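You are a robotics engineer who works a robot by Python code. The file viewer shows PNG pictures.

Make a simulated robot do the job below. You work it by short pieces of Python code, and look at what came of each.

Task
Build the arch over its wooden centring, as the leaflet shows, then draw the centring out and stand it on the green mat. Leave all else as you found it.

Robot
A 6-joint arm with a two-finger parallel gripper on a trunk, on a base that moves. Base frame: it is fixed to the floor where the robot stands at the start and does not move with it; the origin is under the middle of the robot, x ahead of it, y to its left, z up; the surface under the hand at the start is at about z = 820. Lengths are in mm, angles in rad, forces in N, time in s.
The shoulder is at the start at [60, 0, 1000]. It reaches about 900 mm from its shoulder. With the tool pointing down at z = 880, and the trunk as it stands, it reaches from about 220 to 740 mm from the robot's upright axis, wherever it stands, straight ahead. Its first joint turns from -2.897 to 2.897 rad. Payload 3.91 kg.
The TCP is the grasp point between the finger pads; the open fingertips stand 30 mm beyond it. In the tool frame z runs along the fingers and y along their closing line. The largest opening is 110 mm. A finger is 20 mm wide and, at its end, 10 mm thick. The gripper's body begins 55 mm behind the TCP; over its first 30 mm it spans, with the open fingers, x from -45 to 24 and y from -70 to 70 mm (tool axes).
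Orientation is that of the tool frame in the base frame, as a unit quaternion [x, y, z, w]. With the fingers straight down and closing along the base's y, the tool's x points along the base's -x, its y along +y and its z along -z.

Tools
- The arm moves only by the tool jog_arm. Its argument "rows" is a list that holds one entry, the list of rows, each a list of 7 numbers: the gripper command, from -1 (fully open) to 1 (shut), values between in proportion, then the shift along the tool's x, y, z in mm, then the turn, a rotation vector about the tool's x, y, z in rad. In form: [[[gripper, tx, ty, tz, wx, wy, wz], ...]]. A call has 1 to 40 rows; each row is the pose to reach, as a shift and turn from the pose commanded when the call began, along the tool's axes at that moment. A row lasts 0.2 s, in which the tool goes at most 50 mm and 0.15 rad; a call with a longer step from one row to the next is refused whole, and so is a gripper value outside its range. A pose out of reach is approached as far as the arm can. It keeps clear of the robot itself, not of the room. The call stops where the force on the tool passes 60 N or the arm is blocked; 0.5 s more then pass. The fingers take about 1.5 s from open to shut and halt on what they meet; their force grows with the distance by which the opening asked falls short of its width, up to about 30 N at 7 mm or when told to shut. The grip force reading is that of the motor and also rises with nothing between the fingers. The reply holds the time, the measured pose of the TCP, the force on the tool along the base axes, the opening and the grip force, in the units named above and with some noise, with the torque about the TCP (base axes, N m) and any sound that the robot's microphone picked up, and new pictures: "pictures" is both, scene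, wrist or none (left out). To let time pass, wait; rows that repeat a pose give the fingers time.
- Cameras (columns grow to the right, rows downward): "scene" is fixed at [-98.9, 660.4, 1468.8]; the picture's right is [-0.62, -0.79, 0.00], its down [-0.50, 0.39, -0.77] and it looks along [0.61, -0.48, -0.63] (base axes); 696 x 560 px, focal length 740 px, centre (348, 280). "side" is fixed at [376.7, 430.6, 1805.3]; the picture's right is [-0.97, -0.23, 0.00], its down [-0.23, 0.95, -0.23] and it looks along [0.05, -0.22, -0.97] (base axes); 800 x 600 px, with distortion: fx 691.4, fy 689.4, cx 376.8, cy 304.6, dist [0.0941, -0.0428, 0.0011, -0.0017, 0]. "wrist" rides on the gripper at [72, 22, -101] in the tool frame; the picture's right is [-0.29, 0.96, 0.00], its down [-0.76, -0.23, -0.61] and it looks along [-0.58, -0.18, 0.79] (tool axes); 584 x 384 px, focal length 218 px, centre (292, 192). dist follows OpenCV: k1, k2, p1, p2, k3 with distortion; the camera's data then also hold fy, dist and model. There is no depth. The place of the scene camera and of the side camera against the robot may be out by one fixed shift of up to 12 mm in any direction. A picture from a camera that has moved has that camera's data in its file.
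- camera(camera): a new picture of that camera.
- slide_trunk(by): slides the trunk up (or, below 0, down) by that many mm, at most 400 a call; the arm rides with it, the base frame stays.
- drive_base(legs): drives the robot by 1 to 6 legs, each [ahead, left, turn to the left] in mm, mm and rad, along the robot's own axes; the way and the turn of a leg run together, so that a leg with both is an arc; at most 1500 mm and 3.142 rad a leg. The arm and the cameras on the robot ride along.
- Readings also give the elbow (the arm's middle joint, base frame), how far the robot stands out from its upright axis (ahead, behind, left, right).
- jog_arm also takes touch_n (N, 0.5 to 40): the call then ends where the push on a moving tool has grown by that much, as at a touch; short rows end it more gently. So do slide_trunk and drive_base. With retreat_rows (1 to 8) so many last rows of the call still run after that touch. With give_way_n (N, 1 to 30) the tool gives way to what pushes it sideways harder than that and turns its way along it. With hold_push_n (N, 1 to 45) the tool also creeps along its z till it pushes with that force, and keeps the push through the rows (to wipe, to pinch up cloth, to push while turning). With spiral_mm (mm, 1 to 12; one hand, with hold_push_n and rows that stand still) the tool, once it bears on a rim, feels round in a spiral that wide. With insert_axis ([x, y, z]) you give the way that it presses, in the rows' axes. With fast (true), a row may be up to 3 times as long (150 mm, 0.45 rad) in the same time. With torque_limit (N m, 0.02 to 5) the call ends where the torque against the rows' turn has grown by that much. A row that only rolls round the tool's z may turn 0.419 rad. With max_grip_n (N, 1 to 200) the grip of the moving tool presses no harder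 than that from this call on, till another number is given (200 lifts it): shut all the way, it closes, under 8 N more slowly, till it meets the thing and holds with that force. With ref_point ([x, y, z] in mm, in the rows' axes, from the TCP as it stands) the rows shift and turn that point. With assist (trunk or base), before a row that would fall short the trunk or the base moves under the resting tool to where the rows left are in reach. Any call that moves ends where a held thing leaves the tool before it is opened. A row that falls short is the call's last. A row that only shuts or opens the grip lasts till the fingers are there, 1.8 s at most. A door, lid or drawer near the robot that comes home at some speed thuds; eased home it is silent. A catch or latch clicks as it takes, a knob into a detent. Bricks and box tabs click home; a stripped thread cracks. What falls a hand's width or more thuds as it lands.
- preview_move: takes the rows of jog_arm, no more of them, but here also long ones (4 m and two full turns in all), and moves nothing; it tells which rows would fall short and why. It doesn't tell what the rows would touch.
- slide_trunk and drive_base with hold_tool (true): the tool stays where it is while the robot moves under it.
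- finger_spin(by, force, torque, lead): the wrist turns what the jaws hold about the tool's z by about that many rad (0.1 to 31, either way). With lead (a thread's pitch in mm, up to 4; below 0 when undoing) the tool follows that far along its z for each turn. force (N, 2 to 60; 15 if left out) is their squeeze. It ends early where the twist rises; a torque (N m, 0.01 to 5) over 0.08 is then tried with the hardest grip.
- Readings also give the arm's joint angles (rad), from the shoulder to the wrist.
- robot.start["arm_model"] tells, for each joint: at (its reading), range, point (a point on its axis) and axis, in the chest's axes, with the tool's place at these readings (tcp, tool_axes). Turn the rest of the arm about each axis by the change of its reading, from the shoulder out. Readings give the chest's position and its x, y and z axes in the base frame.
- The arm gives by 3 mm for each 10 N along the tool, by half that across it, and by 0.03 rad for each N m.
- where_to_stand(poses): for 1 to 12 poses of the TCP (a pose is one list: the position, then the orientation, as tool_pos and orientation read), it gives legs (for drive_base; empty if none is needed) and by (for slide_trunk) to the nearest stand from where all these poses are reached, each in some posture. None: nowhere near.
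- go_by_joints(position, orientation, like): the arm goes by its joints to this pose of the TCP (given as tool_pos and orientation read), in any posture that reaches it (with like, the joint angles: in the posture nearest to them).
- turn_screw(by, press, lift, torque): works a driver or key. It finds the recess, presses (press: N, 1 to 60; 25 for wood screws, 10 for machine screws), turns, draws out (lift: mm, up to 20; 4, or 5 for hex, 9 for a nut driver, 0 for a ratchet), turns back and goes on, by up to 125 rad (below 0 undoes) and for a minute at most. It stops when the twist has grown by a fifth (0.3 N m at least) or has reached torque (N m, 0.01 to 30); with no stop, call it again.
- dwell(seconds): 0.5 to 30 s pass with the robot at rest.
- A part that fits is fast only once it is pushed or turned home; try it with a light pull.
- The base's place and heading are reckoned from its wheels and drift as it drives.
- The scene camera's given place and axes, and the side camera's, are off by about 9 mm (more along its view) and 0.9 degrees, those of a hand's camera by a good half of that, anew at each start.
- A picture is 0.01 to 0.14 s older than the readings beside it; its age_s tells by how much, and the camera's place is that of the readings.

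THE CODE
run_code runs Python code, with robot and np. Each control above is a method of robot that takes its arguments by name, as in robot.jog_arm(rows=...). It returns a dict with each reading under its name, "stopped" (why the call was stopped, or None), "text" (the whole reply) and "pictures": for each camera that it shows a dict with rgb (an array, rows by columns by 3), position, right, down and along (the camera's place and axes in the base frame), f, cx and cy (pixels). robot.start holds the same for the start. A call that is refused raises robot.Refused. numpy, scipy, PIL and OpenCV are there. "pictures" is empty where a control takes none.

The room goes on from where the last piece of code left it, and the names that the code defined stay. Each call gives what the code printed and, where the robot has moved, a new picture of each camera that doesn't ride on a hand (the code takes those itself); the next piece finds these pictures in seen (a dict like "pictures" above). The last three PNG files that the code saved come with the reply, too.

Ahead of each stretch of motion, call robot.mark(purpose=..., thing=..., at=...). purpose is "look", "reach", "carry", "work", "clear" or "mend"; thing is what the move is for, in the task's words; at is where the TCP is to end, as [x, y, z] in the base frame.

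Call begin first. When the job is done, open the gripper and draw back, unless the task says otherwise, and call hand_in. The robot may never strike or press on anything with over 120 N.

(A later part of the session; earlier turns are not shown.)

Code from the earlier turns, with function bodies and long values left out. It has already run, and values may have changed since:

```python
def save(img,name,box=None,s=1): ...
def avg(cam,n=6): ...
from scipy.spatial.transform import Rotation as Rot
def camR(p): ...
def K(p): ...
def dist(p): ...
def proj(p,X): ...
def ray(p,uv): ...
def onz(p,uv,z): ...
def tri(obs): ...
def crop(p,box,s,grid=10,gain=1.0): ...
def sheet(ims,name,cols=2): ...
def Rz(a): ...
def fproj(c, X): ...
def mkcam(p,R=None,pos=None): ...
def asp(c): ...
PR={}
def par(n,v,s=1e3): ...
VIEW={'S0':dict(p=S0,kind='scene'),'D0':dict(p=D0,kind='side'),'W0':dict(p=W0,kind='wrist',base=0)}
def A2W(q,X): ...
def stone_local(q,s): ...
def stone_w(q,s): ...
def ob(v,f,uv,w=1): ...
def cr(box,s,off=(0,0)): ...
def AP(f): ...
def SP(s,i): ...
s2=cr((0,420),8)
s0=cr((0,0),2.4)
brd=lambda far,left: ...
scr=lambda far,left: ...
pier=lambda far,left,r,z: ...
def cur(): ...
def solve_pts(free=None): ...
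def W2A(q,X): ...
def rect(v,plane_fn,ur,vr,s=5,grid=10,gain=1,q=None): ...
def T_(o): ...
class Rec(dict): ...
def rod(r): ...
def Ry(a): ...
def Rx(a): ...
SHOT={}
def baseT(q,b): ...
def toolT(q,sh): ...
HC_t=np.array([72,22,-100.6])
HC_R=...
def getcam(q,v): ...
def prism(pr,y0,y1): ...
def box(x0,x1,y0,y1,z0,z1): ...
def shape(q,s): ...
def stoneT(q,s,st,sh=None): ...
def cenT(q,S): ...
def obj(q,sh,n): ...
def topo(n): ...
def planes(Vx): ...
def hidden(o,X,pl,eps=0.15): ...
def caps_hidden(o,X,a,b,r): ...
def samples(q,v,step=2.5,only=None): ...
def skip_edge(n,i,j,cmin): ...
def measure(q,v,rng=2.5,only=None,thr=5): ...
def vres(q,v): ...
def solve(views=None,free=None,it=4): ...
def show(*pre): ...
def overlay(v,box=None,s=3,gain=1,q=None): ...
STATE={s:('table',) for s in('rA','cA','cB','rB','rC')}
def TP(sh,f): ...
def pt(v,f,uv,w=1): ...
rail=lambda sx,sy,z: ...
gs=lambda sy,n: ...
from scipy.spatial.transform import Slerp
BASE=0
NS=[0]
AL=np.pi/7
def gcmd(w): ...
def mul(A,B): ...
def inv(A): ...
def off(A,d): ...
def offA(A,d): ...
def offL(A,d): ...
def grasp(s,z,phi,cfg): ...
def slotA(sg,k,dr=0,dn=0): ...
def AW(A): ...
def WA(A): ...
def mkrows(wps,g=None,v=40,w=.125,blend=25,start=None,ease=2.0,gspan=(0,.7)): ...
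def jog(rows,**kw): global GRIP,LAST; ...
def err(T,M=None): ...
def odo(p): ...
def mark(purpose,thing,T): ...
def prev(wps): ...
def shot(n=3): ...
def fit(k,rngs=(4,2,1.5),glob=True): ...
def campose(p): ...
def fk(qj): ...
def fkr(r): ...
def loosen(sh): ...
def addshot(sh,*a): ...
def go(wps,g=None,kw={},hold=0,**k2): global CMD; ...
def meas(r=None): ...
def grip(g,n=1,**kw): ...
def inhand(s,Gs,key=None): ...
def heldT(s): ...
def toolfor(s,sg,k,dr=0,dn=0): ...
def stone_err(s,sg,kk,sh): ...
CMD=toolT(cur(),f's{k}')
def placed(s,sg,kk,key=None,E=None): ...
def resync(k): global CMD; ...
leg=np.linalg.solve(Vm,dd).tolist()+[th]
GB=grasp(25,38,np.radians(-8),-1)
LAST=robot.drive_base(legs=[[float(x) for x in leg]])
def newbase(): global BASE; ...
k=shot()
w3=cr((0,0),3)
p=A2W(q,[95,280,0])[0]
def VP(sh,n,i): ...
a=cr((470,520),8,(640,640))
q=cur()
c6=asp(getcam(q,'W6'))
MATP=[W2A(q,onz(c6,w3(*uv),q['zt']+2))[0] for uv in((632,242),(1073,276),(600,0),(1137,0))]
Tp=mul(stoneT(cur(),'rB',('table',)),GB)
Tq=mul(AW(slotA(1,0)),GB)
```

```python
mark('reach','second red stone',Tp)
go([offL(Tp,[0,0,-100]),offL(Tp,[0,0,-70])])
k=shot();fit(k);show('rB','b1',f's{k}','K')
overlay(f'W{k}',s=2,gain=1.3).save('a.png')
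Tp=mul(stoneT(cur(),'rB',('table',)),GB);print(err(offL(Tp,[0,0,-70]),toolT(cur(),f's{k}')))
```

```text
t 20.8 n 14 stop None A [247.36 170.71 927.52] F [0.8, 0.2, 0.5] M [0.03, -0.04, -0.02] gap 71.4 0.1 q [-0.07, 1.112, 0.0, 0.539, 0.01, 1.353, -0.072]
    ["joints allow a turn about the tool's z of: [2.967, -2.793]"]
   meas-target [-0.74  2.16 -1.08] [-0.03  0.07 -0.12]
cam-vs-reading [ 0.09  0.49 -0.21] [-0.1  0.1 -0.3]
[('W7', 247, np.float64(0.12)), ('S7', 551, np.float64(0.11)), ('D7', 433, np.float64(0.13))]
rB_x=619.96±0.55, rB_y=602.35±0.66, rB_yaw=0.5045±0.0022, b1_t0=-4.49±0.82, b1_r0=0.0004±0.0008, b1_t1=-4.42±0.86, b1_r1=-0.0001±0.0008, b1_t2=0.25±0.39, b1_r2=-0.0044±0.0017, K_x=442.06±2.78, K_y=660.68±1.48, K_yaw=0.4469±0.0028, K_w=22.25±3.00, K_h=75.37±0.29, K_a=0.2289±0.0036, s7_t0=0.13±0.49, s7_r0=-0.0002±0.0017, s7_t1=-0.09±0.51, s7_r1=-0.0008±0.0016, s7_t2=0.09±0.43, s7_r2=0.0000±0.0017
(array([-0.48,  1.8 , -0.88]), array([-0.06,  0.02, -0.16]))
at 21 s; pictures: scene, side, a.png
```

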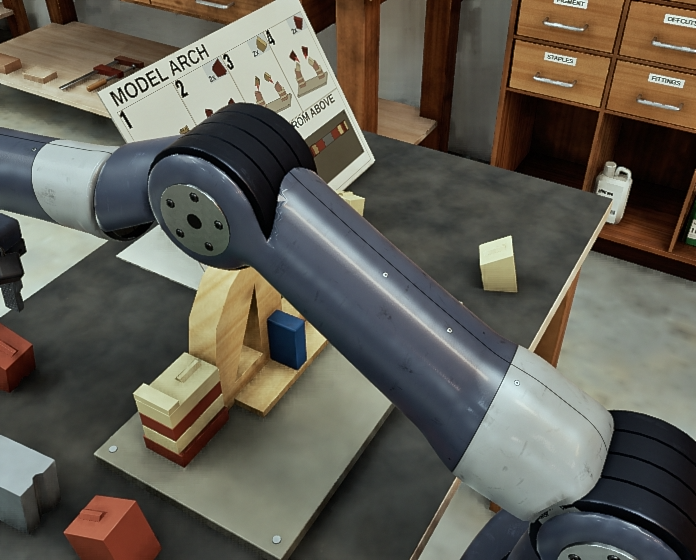

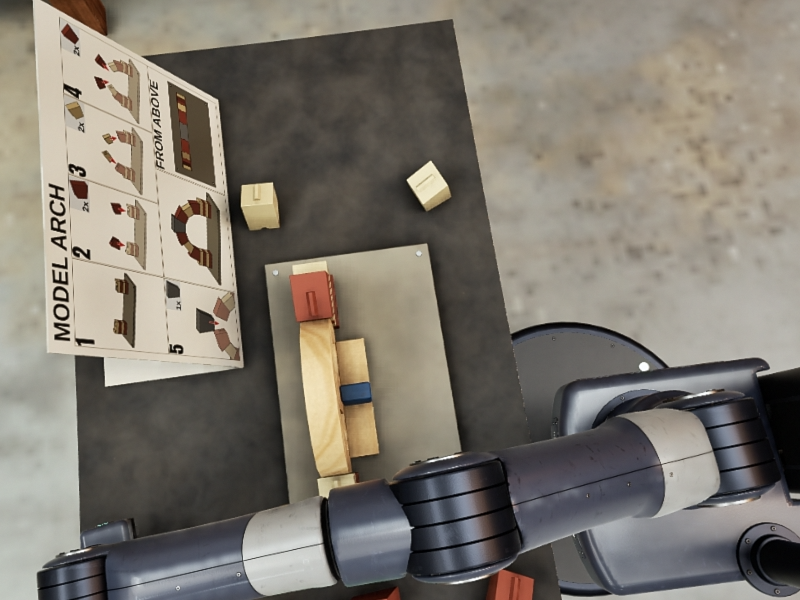

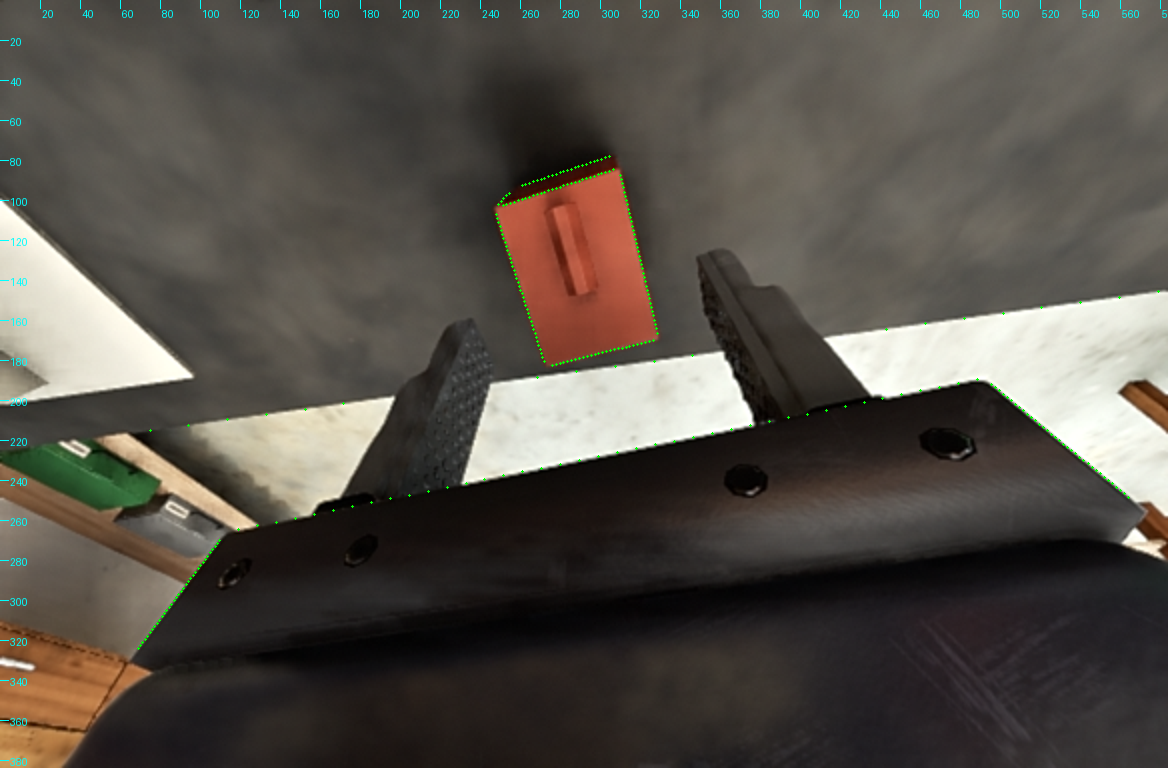

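```python
resync(k)
go([Tp],v=25,ease=1.5)
r=grip(1.0)
assert 42<r['finger_gap']<47
inhand('rB',GB)
k=shot();fit(k,(4,2));show('hrB')
Tq=toolfor('rB',1,0)
mark('carry','second red stone',Tq)
go([offL(Tp,[0,0,-70]),offA(toolfor('rB',1,0,12,45),[70,0,0]),toolfor('rB',1,0,0,42),toolfor('rB',1,0,-1,18)])
k=shot();fit(k);show('hrB','b1',f's{k}');stone_err('rB',1,0,f's{k}')
sheet([overlay(f'W{k}',s=2,gain=1.3),overlay(f'S{k}',(60,250,352,442),s=4)],'a.png',1)
```

```text
t 22.3 n 5 stop None A [258.11 169.71 859.57] F [0.1, 0.5, -0.6] M [0.03, -0.03, -0.04] gap 71.4 0.1 q [-0.068, 1.222, 0.0, 0.531, 0.012, 1.251, -0.075]
    ["joints allow a turn about the tool's z of: [2.967, -2.793]"]
   meas-target [ 0.38 -0.13  0.32] [ 0.06  0.07 -0.15]
t 23.5 n 1 stop None A [257.54 168.35 859.93] F [0.7, 0.4, 1.4] M [-0.09, 0.02, 0.02] gap 44.7 29.8 q [-0.066, 1.218, 0.0, 0.534, 0.012, 1.246, -0.075]
    ['mean force: [-0.07, -0.05, 0.27]', "joints allow a turn about the tool's z of: [2.967, -2.793]"]
cam-vs-reading [ 0.78 -1.14 -0.48] [ 0.5 -2.4  2.8]
[('W8', 213, np.float64(0.13)), ('S8', 523, np.float64(0.12)), ('D8', 437, np.float64(0.14))]
hrB_t0=0.76±0.28, hrB_r0=-0.0011±0.0041, hrB_t1=-0.02±0.19, hrB_r1=-0.0124±0.0056, hrB_t2=0.70±0.83, hrB_r2=-0.0067±0.0042
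t 27.5 n 17 stop None A [ -0.11 124.49 973.35] F [0.1, 0.0, -1.5] M [-0.03, -0.01, 0.0] gap 44.7 29.4 q [0.058, 0.454, 0.0, 1.536, 0.14, 1.168, -1.696]
    ["joints allow a turn about the tool's z of: [4.712, -1.222]"]
   meas-target [ 0.04 -0.75  0.2 ] [0.17 0.02 0.07]
cam-vs-reading [ 0.69 -1.23  0.71] [ 1.2 -0.4  5.6]
[('W9', 448, np.float64(0.15)), ('S9', 711, np.float64(0.16)), ('D9', 435, np.float64(0.13))]
b1_t0=-3.68±0.59, b1_r0=0.0006±0.0007, b1_t1=-4.20±0.71, b1_r1=-0.0001±0.0007, b1_t2=0.27±0.35, b1_r2=-0.0038±0.0014, hrB_t0=0.90±0.17, hrB_r0=-0.0014±0.0030, hrB_t1=0.02±0.13, hrB_r1=-0.0142±0.0029, hrB_t2=0.20±0.80, hrB_r2=0.0011±0.0021, s9_t0=0.57±0.39, s9_r0=-0.0006±0.0010, s9_t1=-0.31±0.37, s9_r1=0.0006±0.0010, s9_t2=-0.04±0.30, s9_r2=-0.0006±0.0012
rB in slot frame: radial,lateral,normal [-2.6  -0.83 18.31] at rib [-2.6  -0.65 18.4 ] rot deg [ 0.07 -0.26  0.51]
at 28 s; pictures: scene, side, a.png
```

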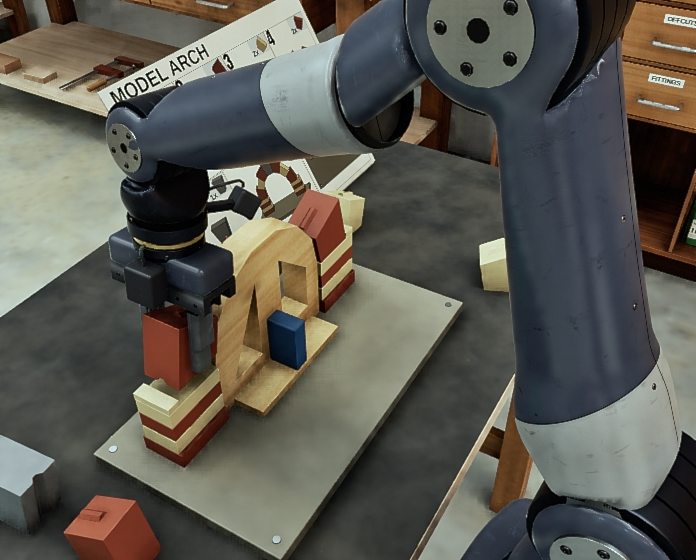

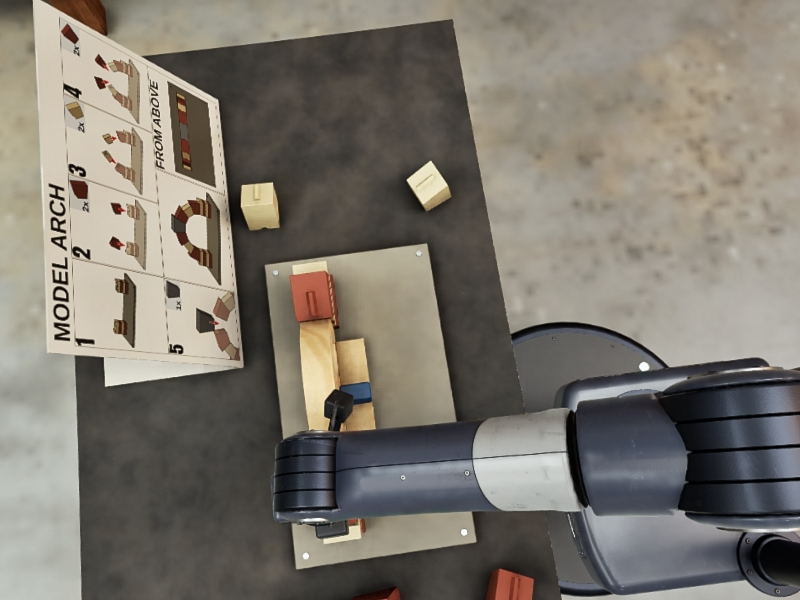

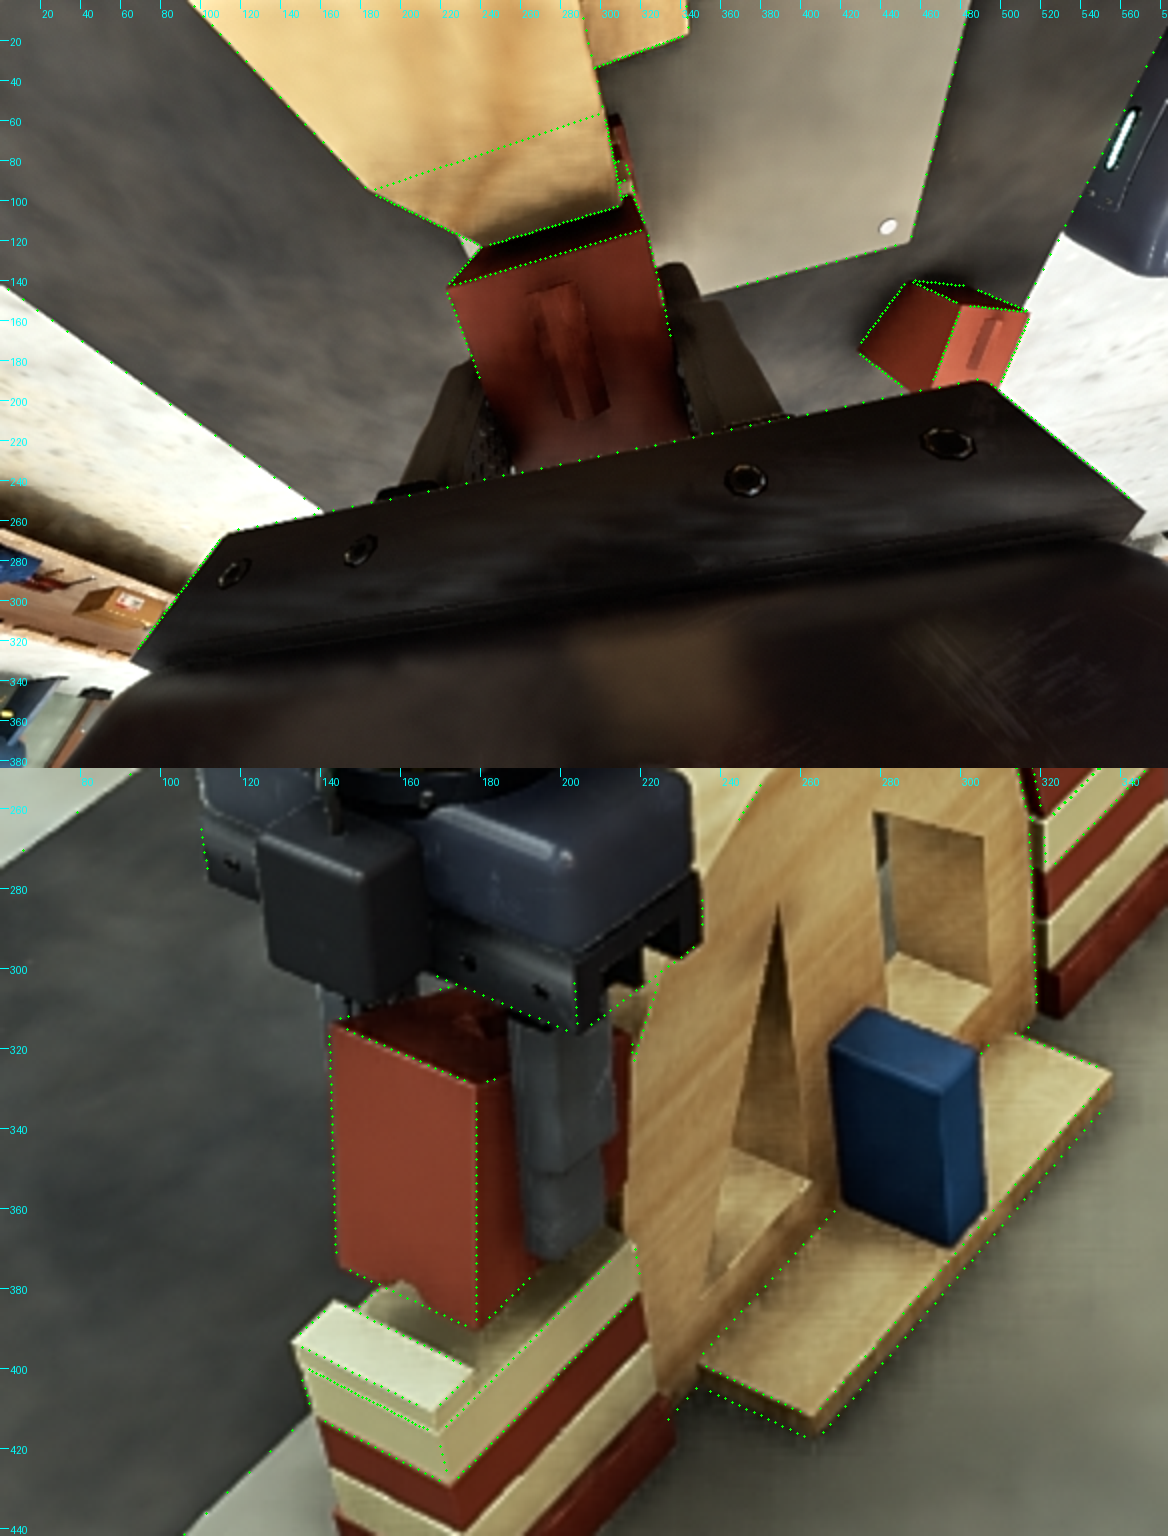

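```python
q=cur();cS=asp(getcam(q,'S0'));cD=asp(getcam(q,'D0'));a=cr((380,40),7);b=cr((395,180),8);T0=inv(toolT(q,'s0'))
for u,v in[((840,435),(1070,500)),((1000,440),(1185,388)),((1015,600),(1253,525)),((855,592),(1148,642)),((770,520),(945,505)),((785,672),(1020,635))]:
    X,e=tri([(cS,a(*u)),(cD,b(*v))]);Xt=T0[0]@X+T0[1];print(Xt,HC_R@(Xt-HC_t),e)
def surf(Vx,n=7):
    F,E=topo(len(Vx)//2);return np.concatenate([Vx[i]+np.linspace(0,1,max(n,int(np.linalg.norm(Vx[j]-Vx[i])/5)))[:,None]*(Vx[j]-Vx[i]) for i,j,_,_ in E])
def handpts(gap):
    g=gap/2
    return dict(rail=surf(box(-25,25,-max(58,g+17),max(58,g+17),-105,-55)),mot=surf(box(-46,0,-20,20,-105,-62)),cam=surf(box(-13,13,-13,13,-28,4))@HC_R+HC_t,
      wr=surf(box(-42,42,-42,42,-240,-105)),f=np.concatenate([surf(box(-10,10,g,g+10,0,30)),surf(box(-10,10,-g-10,-g,0,30)),surf(box(-11,11,g,g+16,-55,10)),surf(box(-11,11,-g-16,-g,-55,10))]))
def clear(path,gap,held=None,skip=()):
    q=cur();sh=f's{NS[0]}';SHOT['tmp']=dict(SHOT[sh],state=dict(STATE))
    names=['board','table','pierL','pierR','lippL','lippR','cen','foot','handle','leaf']+[s for s in STATE if s!='cen']
    PL={n:planes(obj(q,'tmp',n)) for n in names if n!=held and n not in skip and (n not in STATE or STATE[n][0]!='hand')};H=handpts(gap);best={}
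    if held:
        R,t=heldT(held);H['held']=surf(shape(q,held))@R.T+t
    for i,(R,t) in enumerate(path):
        for hn,Pp in H.items():
            X=Pp@R.T+t
            for n,(N,D) in PL.items():
                d=(X@N.T-D).max(1).min()
                if d<best.get((hn,n),(25,))[0]: best[(hn,n)]=(round(float(d),1),i)
    print(sorted(best.items(),key=lambda x:x[1]))
clear([toolfor('rB',1,0)],72,'rB')
```

```text
[  72.67   29.05 -134.41] [  6.55  18.36 -28.52] [[0.1, -0.0], [-0.1, 0.1]]
[  83.63   11.59 -132.5 ] [-13.35  12.93 -30.26] [[0.1, -0.0], [-0.1, 0.0]]
[  96.92   21.39 -119.03] [ -7.87  -7.62 -29.  ] [[-0.1, 0.0], [0.1, -0.1]]
[  86.78   39.76 -122.09] [ 12.67  -2.33 -28.81] [[-0.1, 0.0], [0.1, -0.0]]
[  60.85   26.45 -117.34] [ 7.52 17.59 -7.63] [[-0.2, 0.0], [0.1, -0.1]]
[  74.45   36.2  -104.68] [12.86 -2.69 -7.18] [[-0.2, 0.1], [0.2, -0.1]]
[(('held', 'pierL'), (0.0, 0)), (('held', 'lippL'), (0.9, 0)), (('held', 'cen'), (1.0, 0)), (('f', 'pierL'), (13.4, 0)), (('f', 'lippL'), (20.4, 0)), (('f', 'cen'), (22.5, 0)), (('cam', 'cen'), (22.7, 0))]
at 28 s; pictures: none, as the robot has not moved
```

```python
_hp=handpts
def handpts(gap):
    H=_hp(gap);H['cam']=surf(box(-16,16,-10,21,-32,-2))@HC_R+HC_t;return H
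resync(k)
go([toolfor('rB',1,0,-1.3,7),toolfor('rB',1,0,-0.1,3),toolfor('rB',1,0,0.1,-0.5)],v=4,blend=2,ease=1,hold=2,kw=dict(touch_n=6))
k=shot();fit(k,(2.5,1.5));show('hrB',f's{k}');stone_err('rB',1,0,f's{k}')
crop(VIEW[f'S{k}']['p'],(110,320,256,440),8).save('a.png')
```

```text
t 29.3 n 8 stop None A [ -0.46 128.43 956.  ] F [0.3, -1.2, 3.3] M [0.04, 0.05, 0.02] gap 44.7 29.9 q [0.049, 0.471, 0.0, 1.569, 0.138, 1.11, -1.684]
    ['mean force: [1.05, -0.69, 2.44]', "joints allow a turn about the tool's z of: [4.712, -1.222]"]
   meas-target [-0.56  1.86  1.67] [ 0.01 -0.22 -0.06]
cam-vs-reading [0.03 1.12 0.71] [1.4 1.1 2.7]
[('W10', 447, np.float64(0.17)), ('S10', 658, np.float64(0.17)), ('D10', 437, np.float64(0.13))]
hrB_t0=0.96±0.15, hrB_r0=-0.0027±0.0025, hrB_t1=-0.02±0.11, hrB_r1=-0.0132±0.0025, hrB_t2=-0.09±0.79, hrB_r2=0.0019±0.0018, s10_t0=0.22±0.33, s10_r0=-0.0014±0.0010, s10_t1=-1.25±0.32, s10_r1=-0.0003±0.0009, s10_t2=0.30±0.27, s10_r2=-0.0001±0.0010
rB in slot frame: radial,lateral,normal [0.18 0.72 1.68] at rib [0.18 0.72 1.64] rot deg [-0.28  0.14  0.  ]
at 29 s; pictures: scene, side, a.png
```

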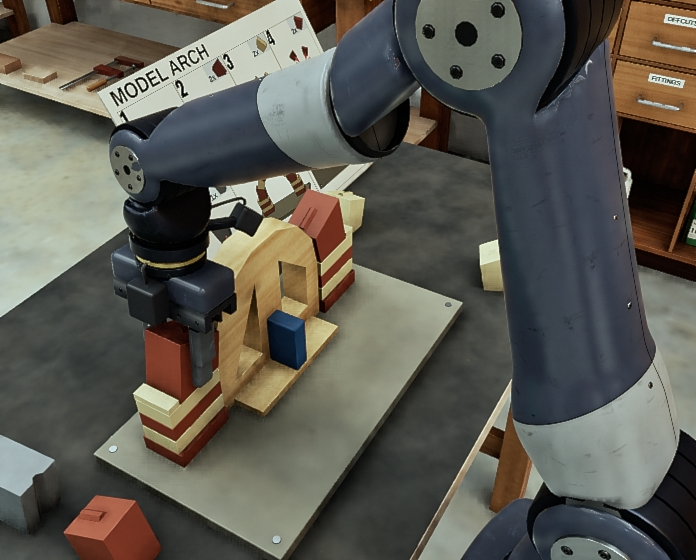

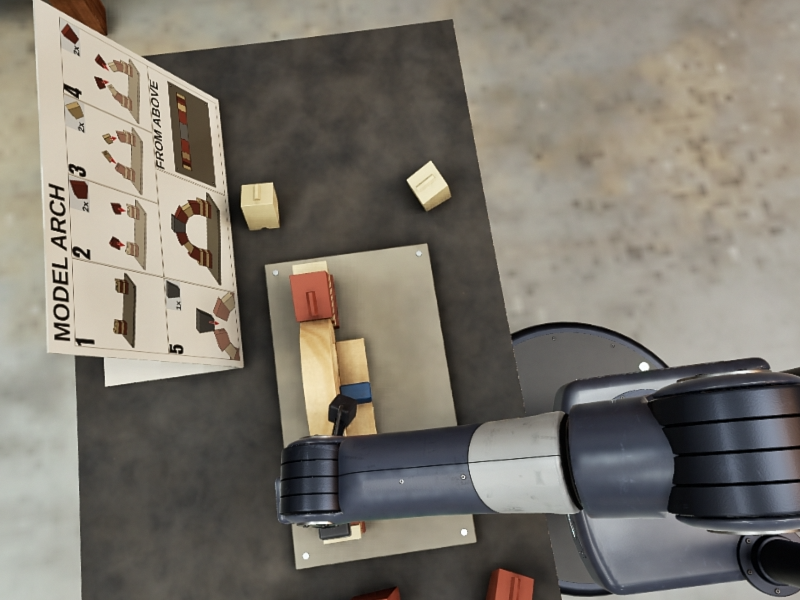

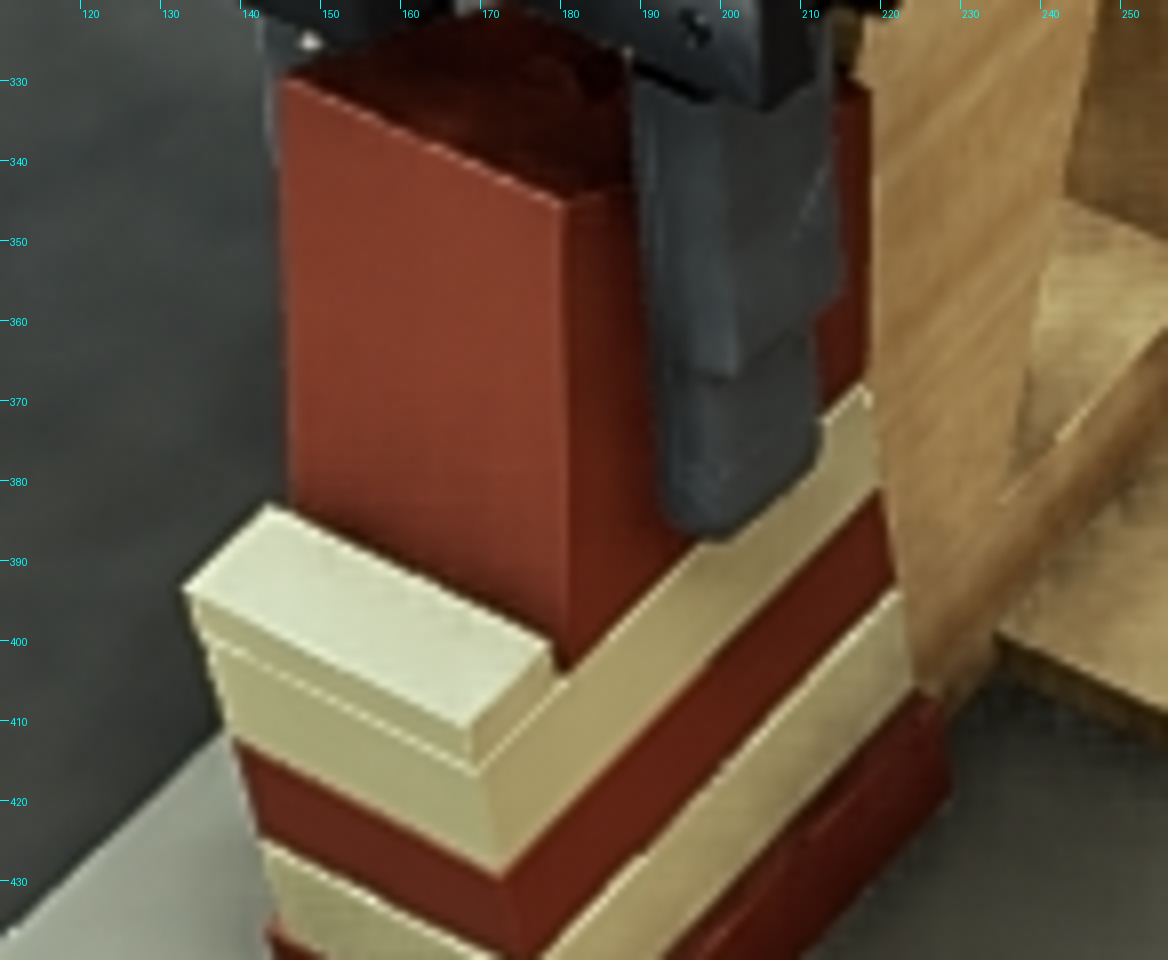

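```python
go([offA(CMD,[0.7,0,-0.8])],v=4,ease=0,hold=2)
k=shot();fit(k,(2,1.5));stone_err('rB',1,0,f's{k}');show('r_','z','prA')
```

```text
t 30.0 n 3 stop None A [ -0.95 126.34 956.38] F [-0.5, -1.4, 5.6] M [0.11, 0.09, 0.03] gap 44.7 30.2 q [0.049, 0.475, 0.0, 1.566, 0.141, 1.112, -1.688]
    ['mean force: [-0.54, -2.41, 6.15]', "joints allow a turn about the tool's z of: [4.712, -1.222]"]
   meas-target [-1.8  -0.28  2.85] [ 0.1  -0.2  -0.03]
cam-vs-reading [ 0.12 -0.54  1.15] [ 0.7 -1.2  2.7]
[('W11', 465, np.float64(0.16)), ('S11', 653, np.float64(0.15)), ('D11', 438, np.float64(0.13))]
rB in slot frame: radial,lateral,normal [0.1  0.64 1.69] at rib [0.1  0.65 1.67] rot deg [-0.29  0.05  0.03]
zb=836.77±0.81, zs=916.99±0.80, zl=925.26±0.80, zt=821.47±0.81, r_Ri=100.61±0.38, r_L=59.59±0.08, r_a=0.4418±0.0010, prA_t0=-0.45±0.21, prA_r0=-0.0008±0.0036, prA_t1=0.29±0.35, prA_r1=0.0106±0.0054, prA_t2=0.97±0.82, prA_r2=0.0034±0.0024
at 30 s; pictures: scene, side
```

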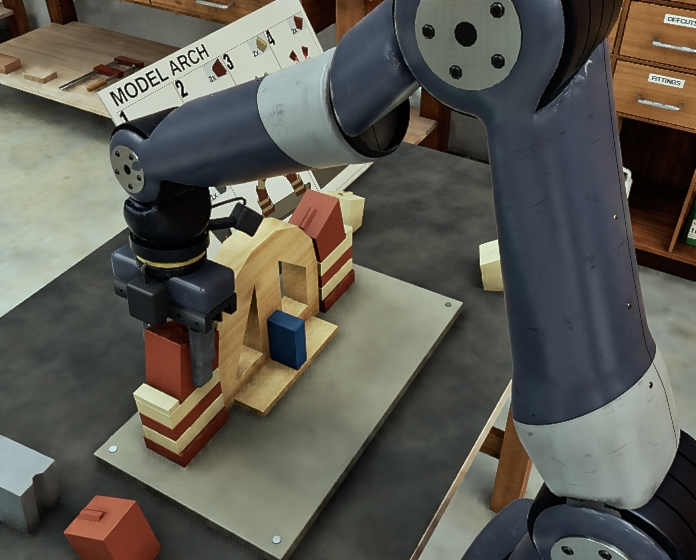

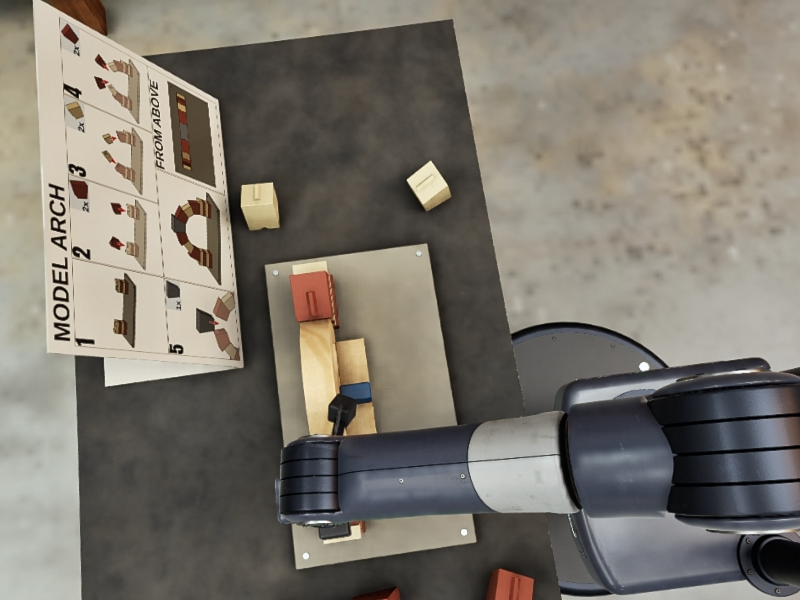

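```python
def lerpR(A,B,f): return Slerp([0,1],Rot.from_matrix([A,B]))(f).as_matrix()
def Apose(R,p): return R,A2W(cur(),p)[0]
placed('rB',1,0)
GcA=grasp(23,38,np.radians(20),-1);Tp=mul(stoneT(cur(),'cA',('table',)),GcA)
wps=[offL(CMD,[0,0,-70]),Apose(lerpR(CMD[0],Tp[0],.2),[10,55,1078]),Apose(lerpR(CMD[0],Tp[0],.7),[45,-140,1062]),offL(Tp,[0,0,-110]),offL(Tp,[0,0,-65])]
rows=mkrows(wps,start=CMD);clear(mkrows.path+[Tp],70);prev(wps+[Tp])
```

```text
[(('f', 'table'), (6.4, 16)), (('f', 'leaf'), (6.5, 16)), (('f', 'rB'), (11.7, 0)), (('f', 'cA'), (12.7, 16)), (('f', 'pierL'), (15.1, 0)), (('f', 'lippL'), (21.4, 0)), (('f', 'cen'), (23.2, 0)), (('mot', 'cA'), (24.7, 16))]
every row is in reach
at 30 s; pictures: scene, side
```

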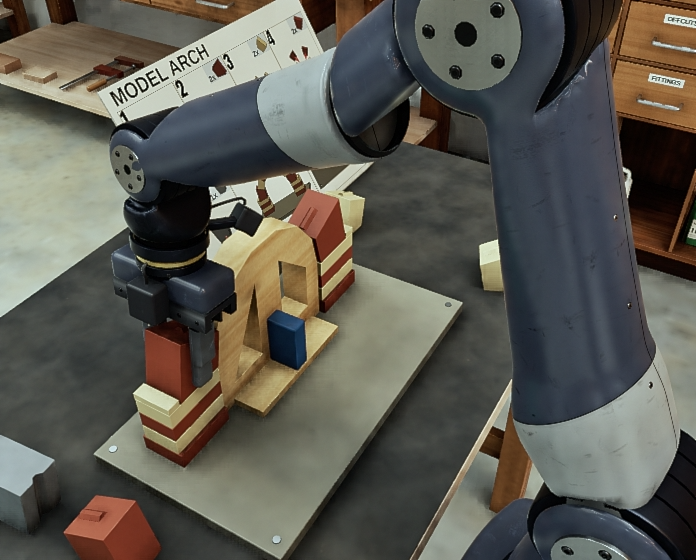

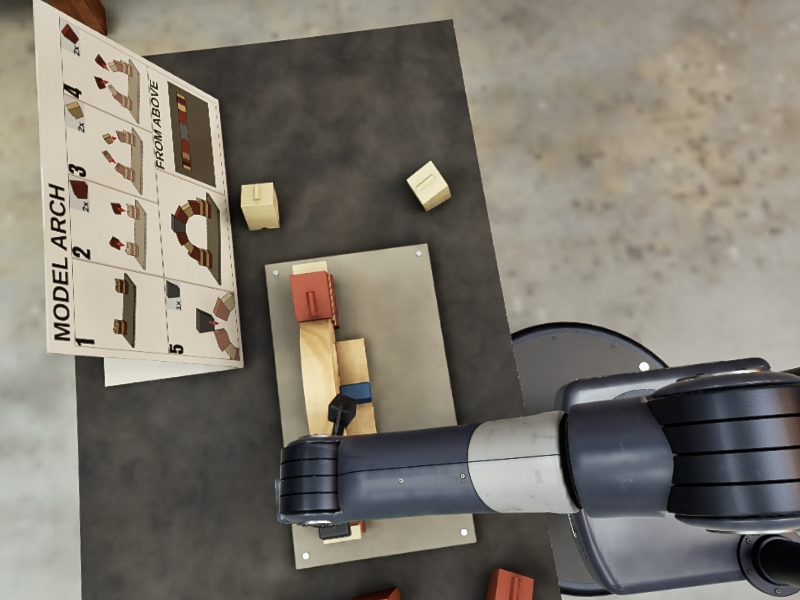

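```python
q=cur();X,e=tri([(cS,s0(900,384)),(cD,(480/2.2,218/2.2))]);print('leaflet corner',W2A(q,X),e)
mark('clear','second red stone',wps[0])
grip(gcmd(65))
mark('reach','first cream stone',Tp)
go(wps)
k=shot();fit(k);show('cA','b1',f's{k}');stone_err('rB',1,0,f's{k}');stone_err('rA',-1,0,f's{k}')
sheet([overlay(f'W{k}',s=2,gain=1.3),overlay(f'S{k}',(60,280,352,472),s=4)],'a.png',1)
Tp=mul(stoneT(cur(),'cA',('table',)),GcA);print(err(offL(Tp,[0,0,-65]),toolT(cur(),f's{k}')))
```

```text
leaflet corner [[ 113.36 -487.32  826.9 ]] [[0.3, -0.1], [-0.2, 0.2]]
t 31.0 n 1 stop None A [  0.23 128.27 956.56] F [0.0, 0.3, 0.3] M [-0.02, -0.01, -0.01] gap 64.6 0.1 q [0.049, 0.475, 0.0, 1.566, 0.14, 1.114, -1.686]
    ['mean force: [0.1, -0.15, -0.05]', "joints allow a turn about the tool's z of: [4.712, -1.222]"]
t 35.3 n 16 stop None A [  65.64 -269.48  919.26] F [0.7, -0.8, -0.1] M [0.0, 0.0, 0.01] gap 64.6 0.1 q [0.576, 0.944, 0.0, 0.918, -0.326, 1.112, -2.002]
    ["joints allow a turn about the tool's z of: [4.887, -0.873]"]
   meas-target [ 0.02  0.16 -1.29] [ 0.33 -0.11  0.16]
cam-vs-reading [ 0.2   1.7  -0.04] [2.7 0.3 2.9]
[('W12', 230, np.float64(0.23)), ('S12', 769, np.float64(0.13)), ('D12', 467, np.float64(0.12))]
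cA_x=635.71±0.30, cA_y=92.77±0.30, cA_yaw=1.9088±0.0020, b1_t0=-3.09±0.42, b1_r0=0.0003±0.0006, b1_t1=-4.93±0.50, b1_r1=-0.0001±0.0006, b1_t2=0.38±0.30, b1_r2=-0.0027±0.0011, s12_t0=1.07±0.39, s12_r0=-0.0008±0.0015, s12_t1=-0.02±0.43, s12_r1=0.0002±0.0016, s12_t2=0.21±0.35, s12_r2=-0.0012±0.0013
rB in slot frame: radial,lateral,normal [ 0.31 -0.25  0.69] at rib [ 0.31 -0.26  0.65] rot deg [-0.29  0.11 -0.02]
rA in slot frame: radial,lateral,normal [-0.08 -0.46  0.93] at rib [-0.08 -0.39  0.73] rot deg [-0.04  0.58  0.19]
(array([ 1.59, -0.73, -0.78]), array([ 0.29, -0.08,  0.18]))
at 35 s; pictures: scene, side, a.png
```

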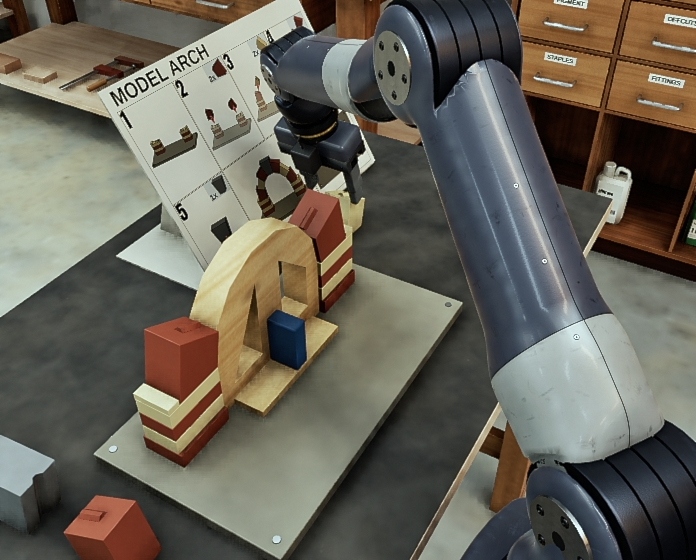

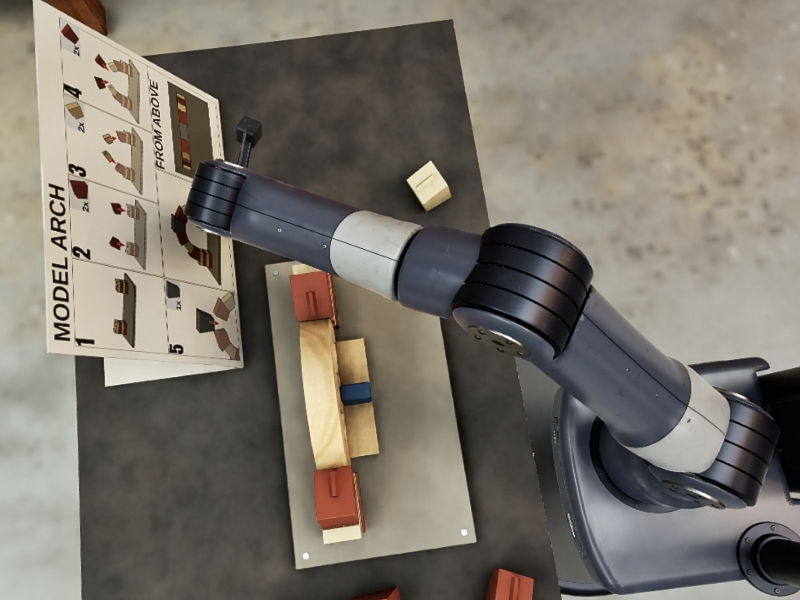

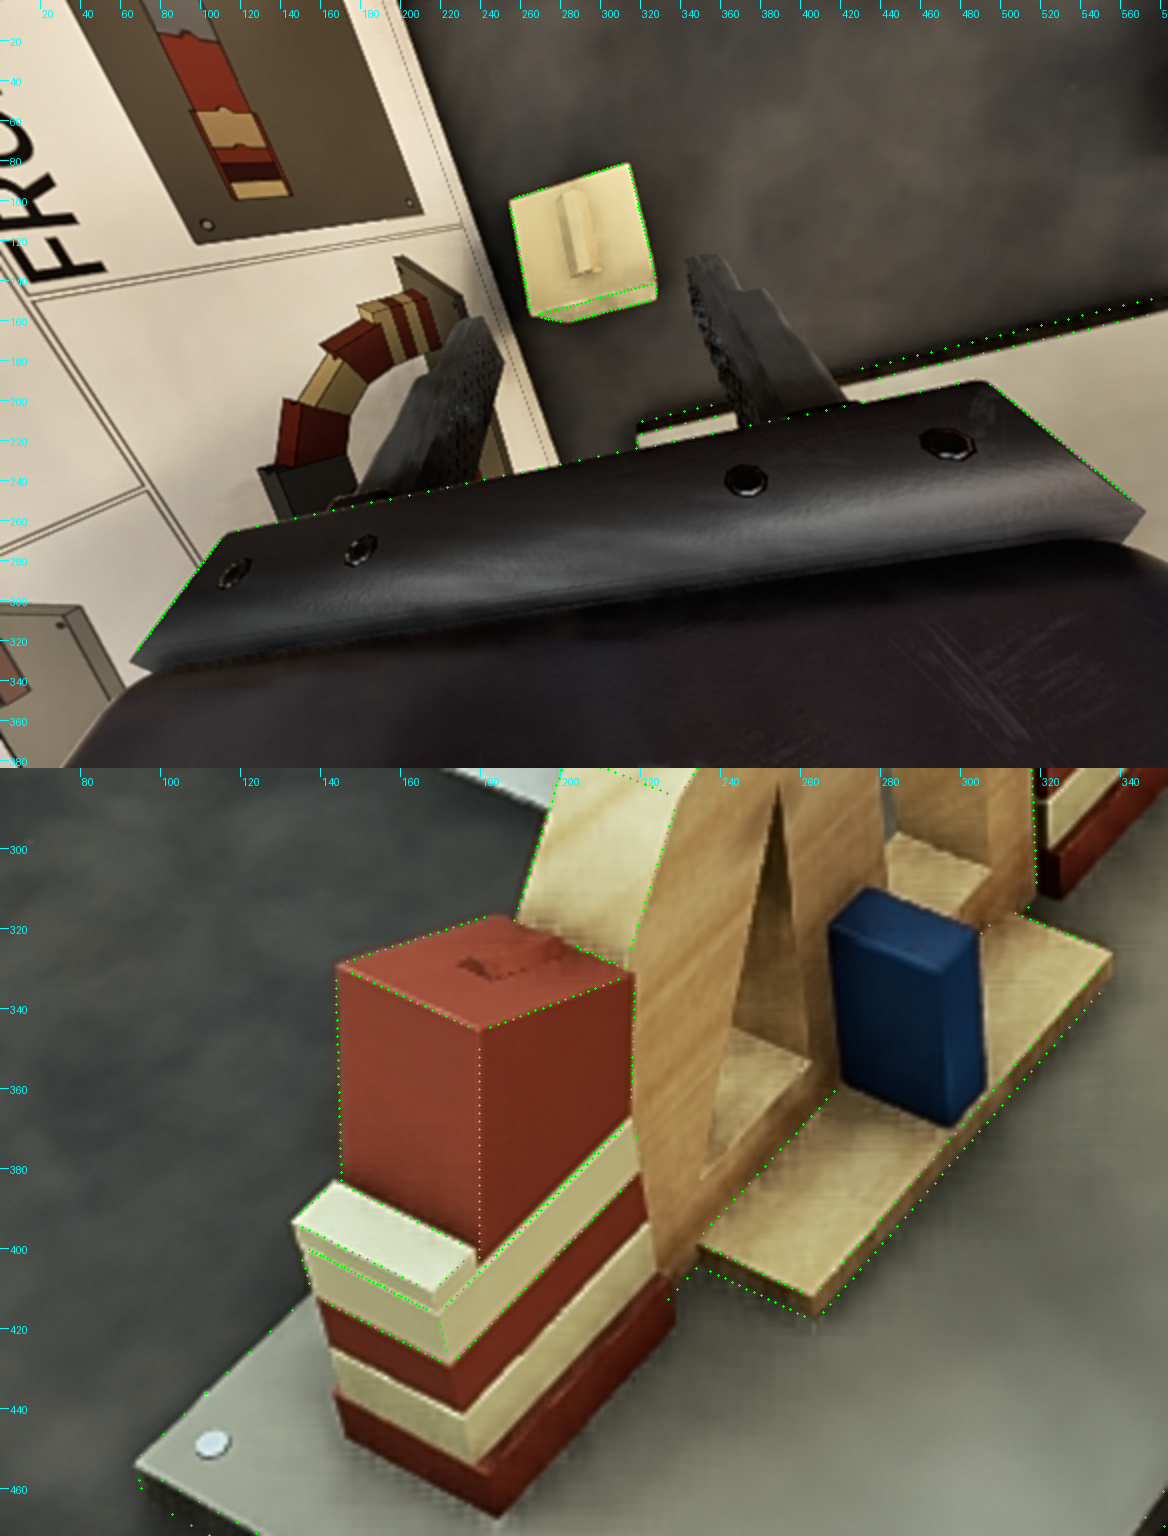

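```python
resync(k)
go([Tp],v=25,ease=1.5)
r=grip(1.0)
assert 42<r['finger_gap']<47
inhand('cA',GcA)
k=shot();fit(k,(4,2));show('hcA')
Tq=toolfor('cA',1,1);print(WA(Tq)[1])
wps=[off(Tp,[0,0,90]),Apose(lerpR(Tp[0],Tq[0],.35),[50,-170,1060]),Apose(lerpR(Tp[0],Tq[0],.8),[15,20,1090]),toolfor('cA',1,1,22,48),toolfor('cA',1,1,6,16)]
rows=mkrows(wps,start=CMD);clear(mkrows.path,45,'cA');prev(wps+[Tq])
overlay(f'W{k}',s=2,gain=1.3).save('a.png')
```

```text
t 36.7 n 5 stop None A [  63.95 -291.1   860.48] F [0.4, -0.1, 0.1] M [0.01, -0.01, -0.01] gap 64.6 0.1 q [0.606, 1.045, 0.0, 0.918, -0.354, 1.009, -1.99]
    ["joints allow a turn about the tool's z of: [4.887, -0.873]"]
   meas-target [-0.95  0.5   1.27] [-0.22  0.15  0.16]
t 37.8 n 1 stop None A [  62.45 -290.28  861.36] F [0.3, -0.8, 2.8] M [-0.09, 0.04, 0.02] gap 44.2 29.8 q [0.606, 1.042, 0.0, 0.92, -0.349, 1.005, -1.991]
    ['mean force: [-0.24, -0.25, 0.58]', "joints allow a turn about the tool's z of: [4.887, -0.873]"]
cam-vs-reading [-1.01  0.65  0.62] [0.6 2.1 4.8]
[('W13', 215, np.float64(0.2)), ('S13', 754, np.float64(0.13)), ('D13', 474, np.float64(0.13))]
hcA_t0=-2.80±0.49, hcA_r0=-0.0036±0.0046, hcA_t1=0.04±0.23, hcA_r1=-0.0714±0.0122, hcA_t2=0.59±0.74, hcA_r2=0.0010±0.0037
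[   0.2    94.59 1004.29]
[(('held', 'table'), (8.4, 0)), (('held', 'cen'), (10.3, 15)), (('f', 'cen'), (15.4, 15)), (('held', 'rB'), (15.9, 15)), (('f', 'table'), (16.4, 0)), (('f', 'leaf'), (22.2, 0)), (('f', 'rB'), (22.4, 15)), (('held', 'rA'), (22.5, 6))]
every row is in reach
at 38 s; pictures: scene, side, a.png
```

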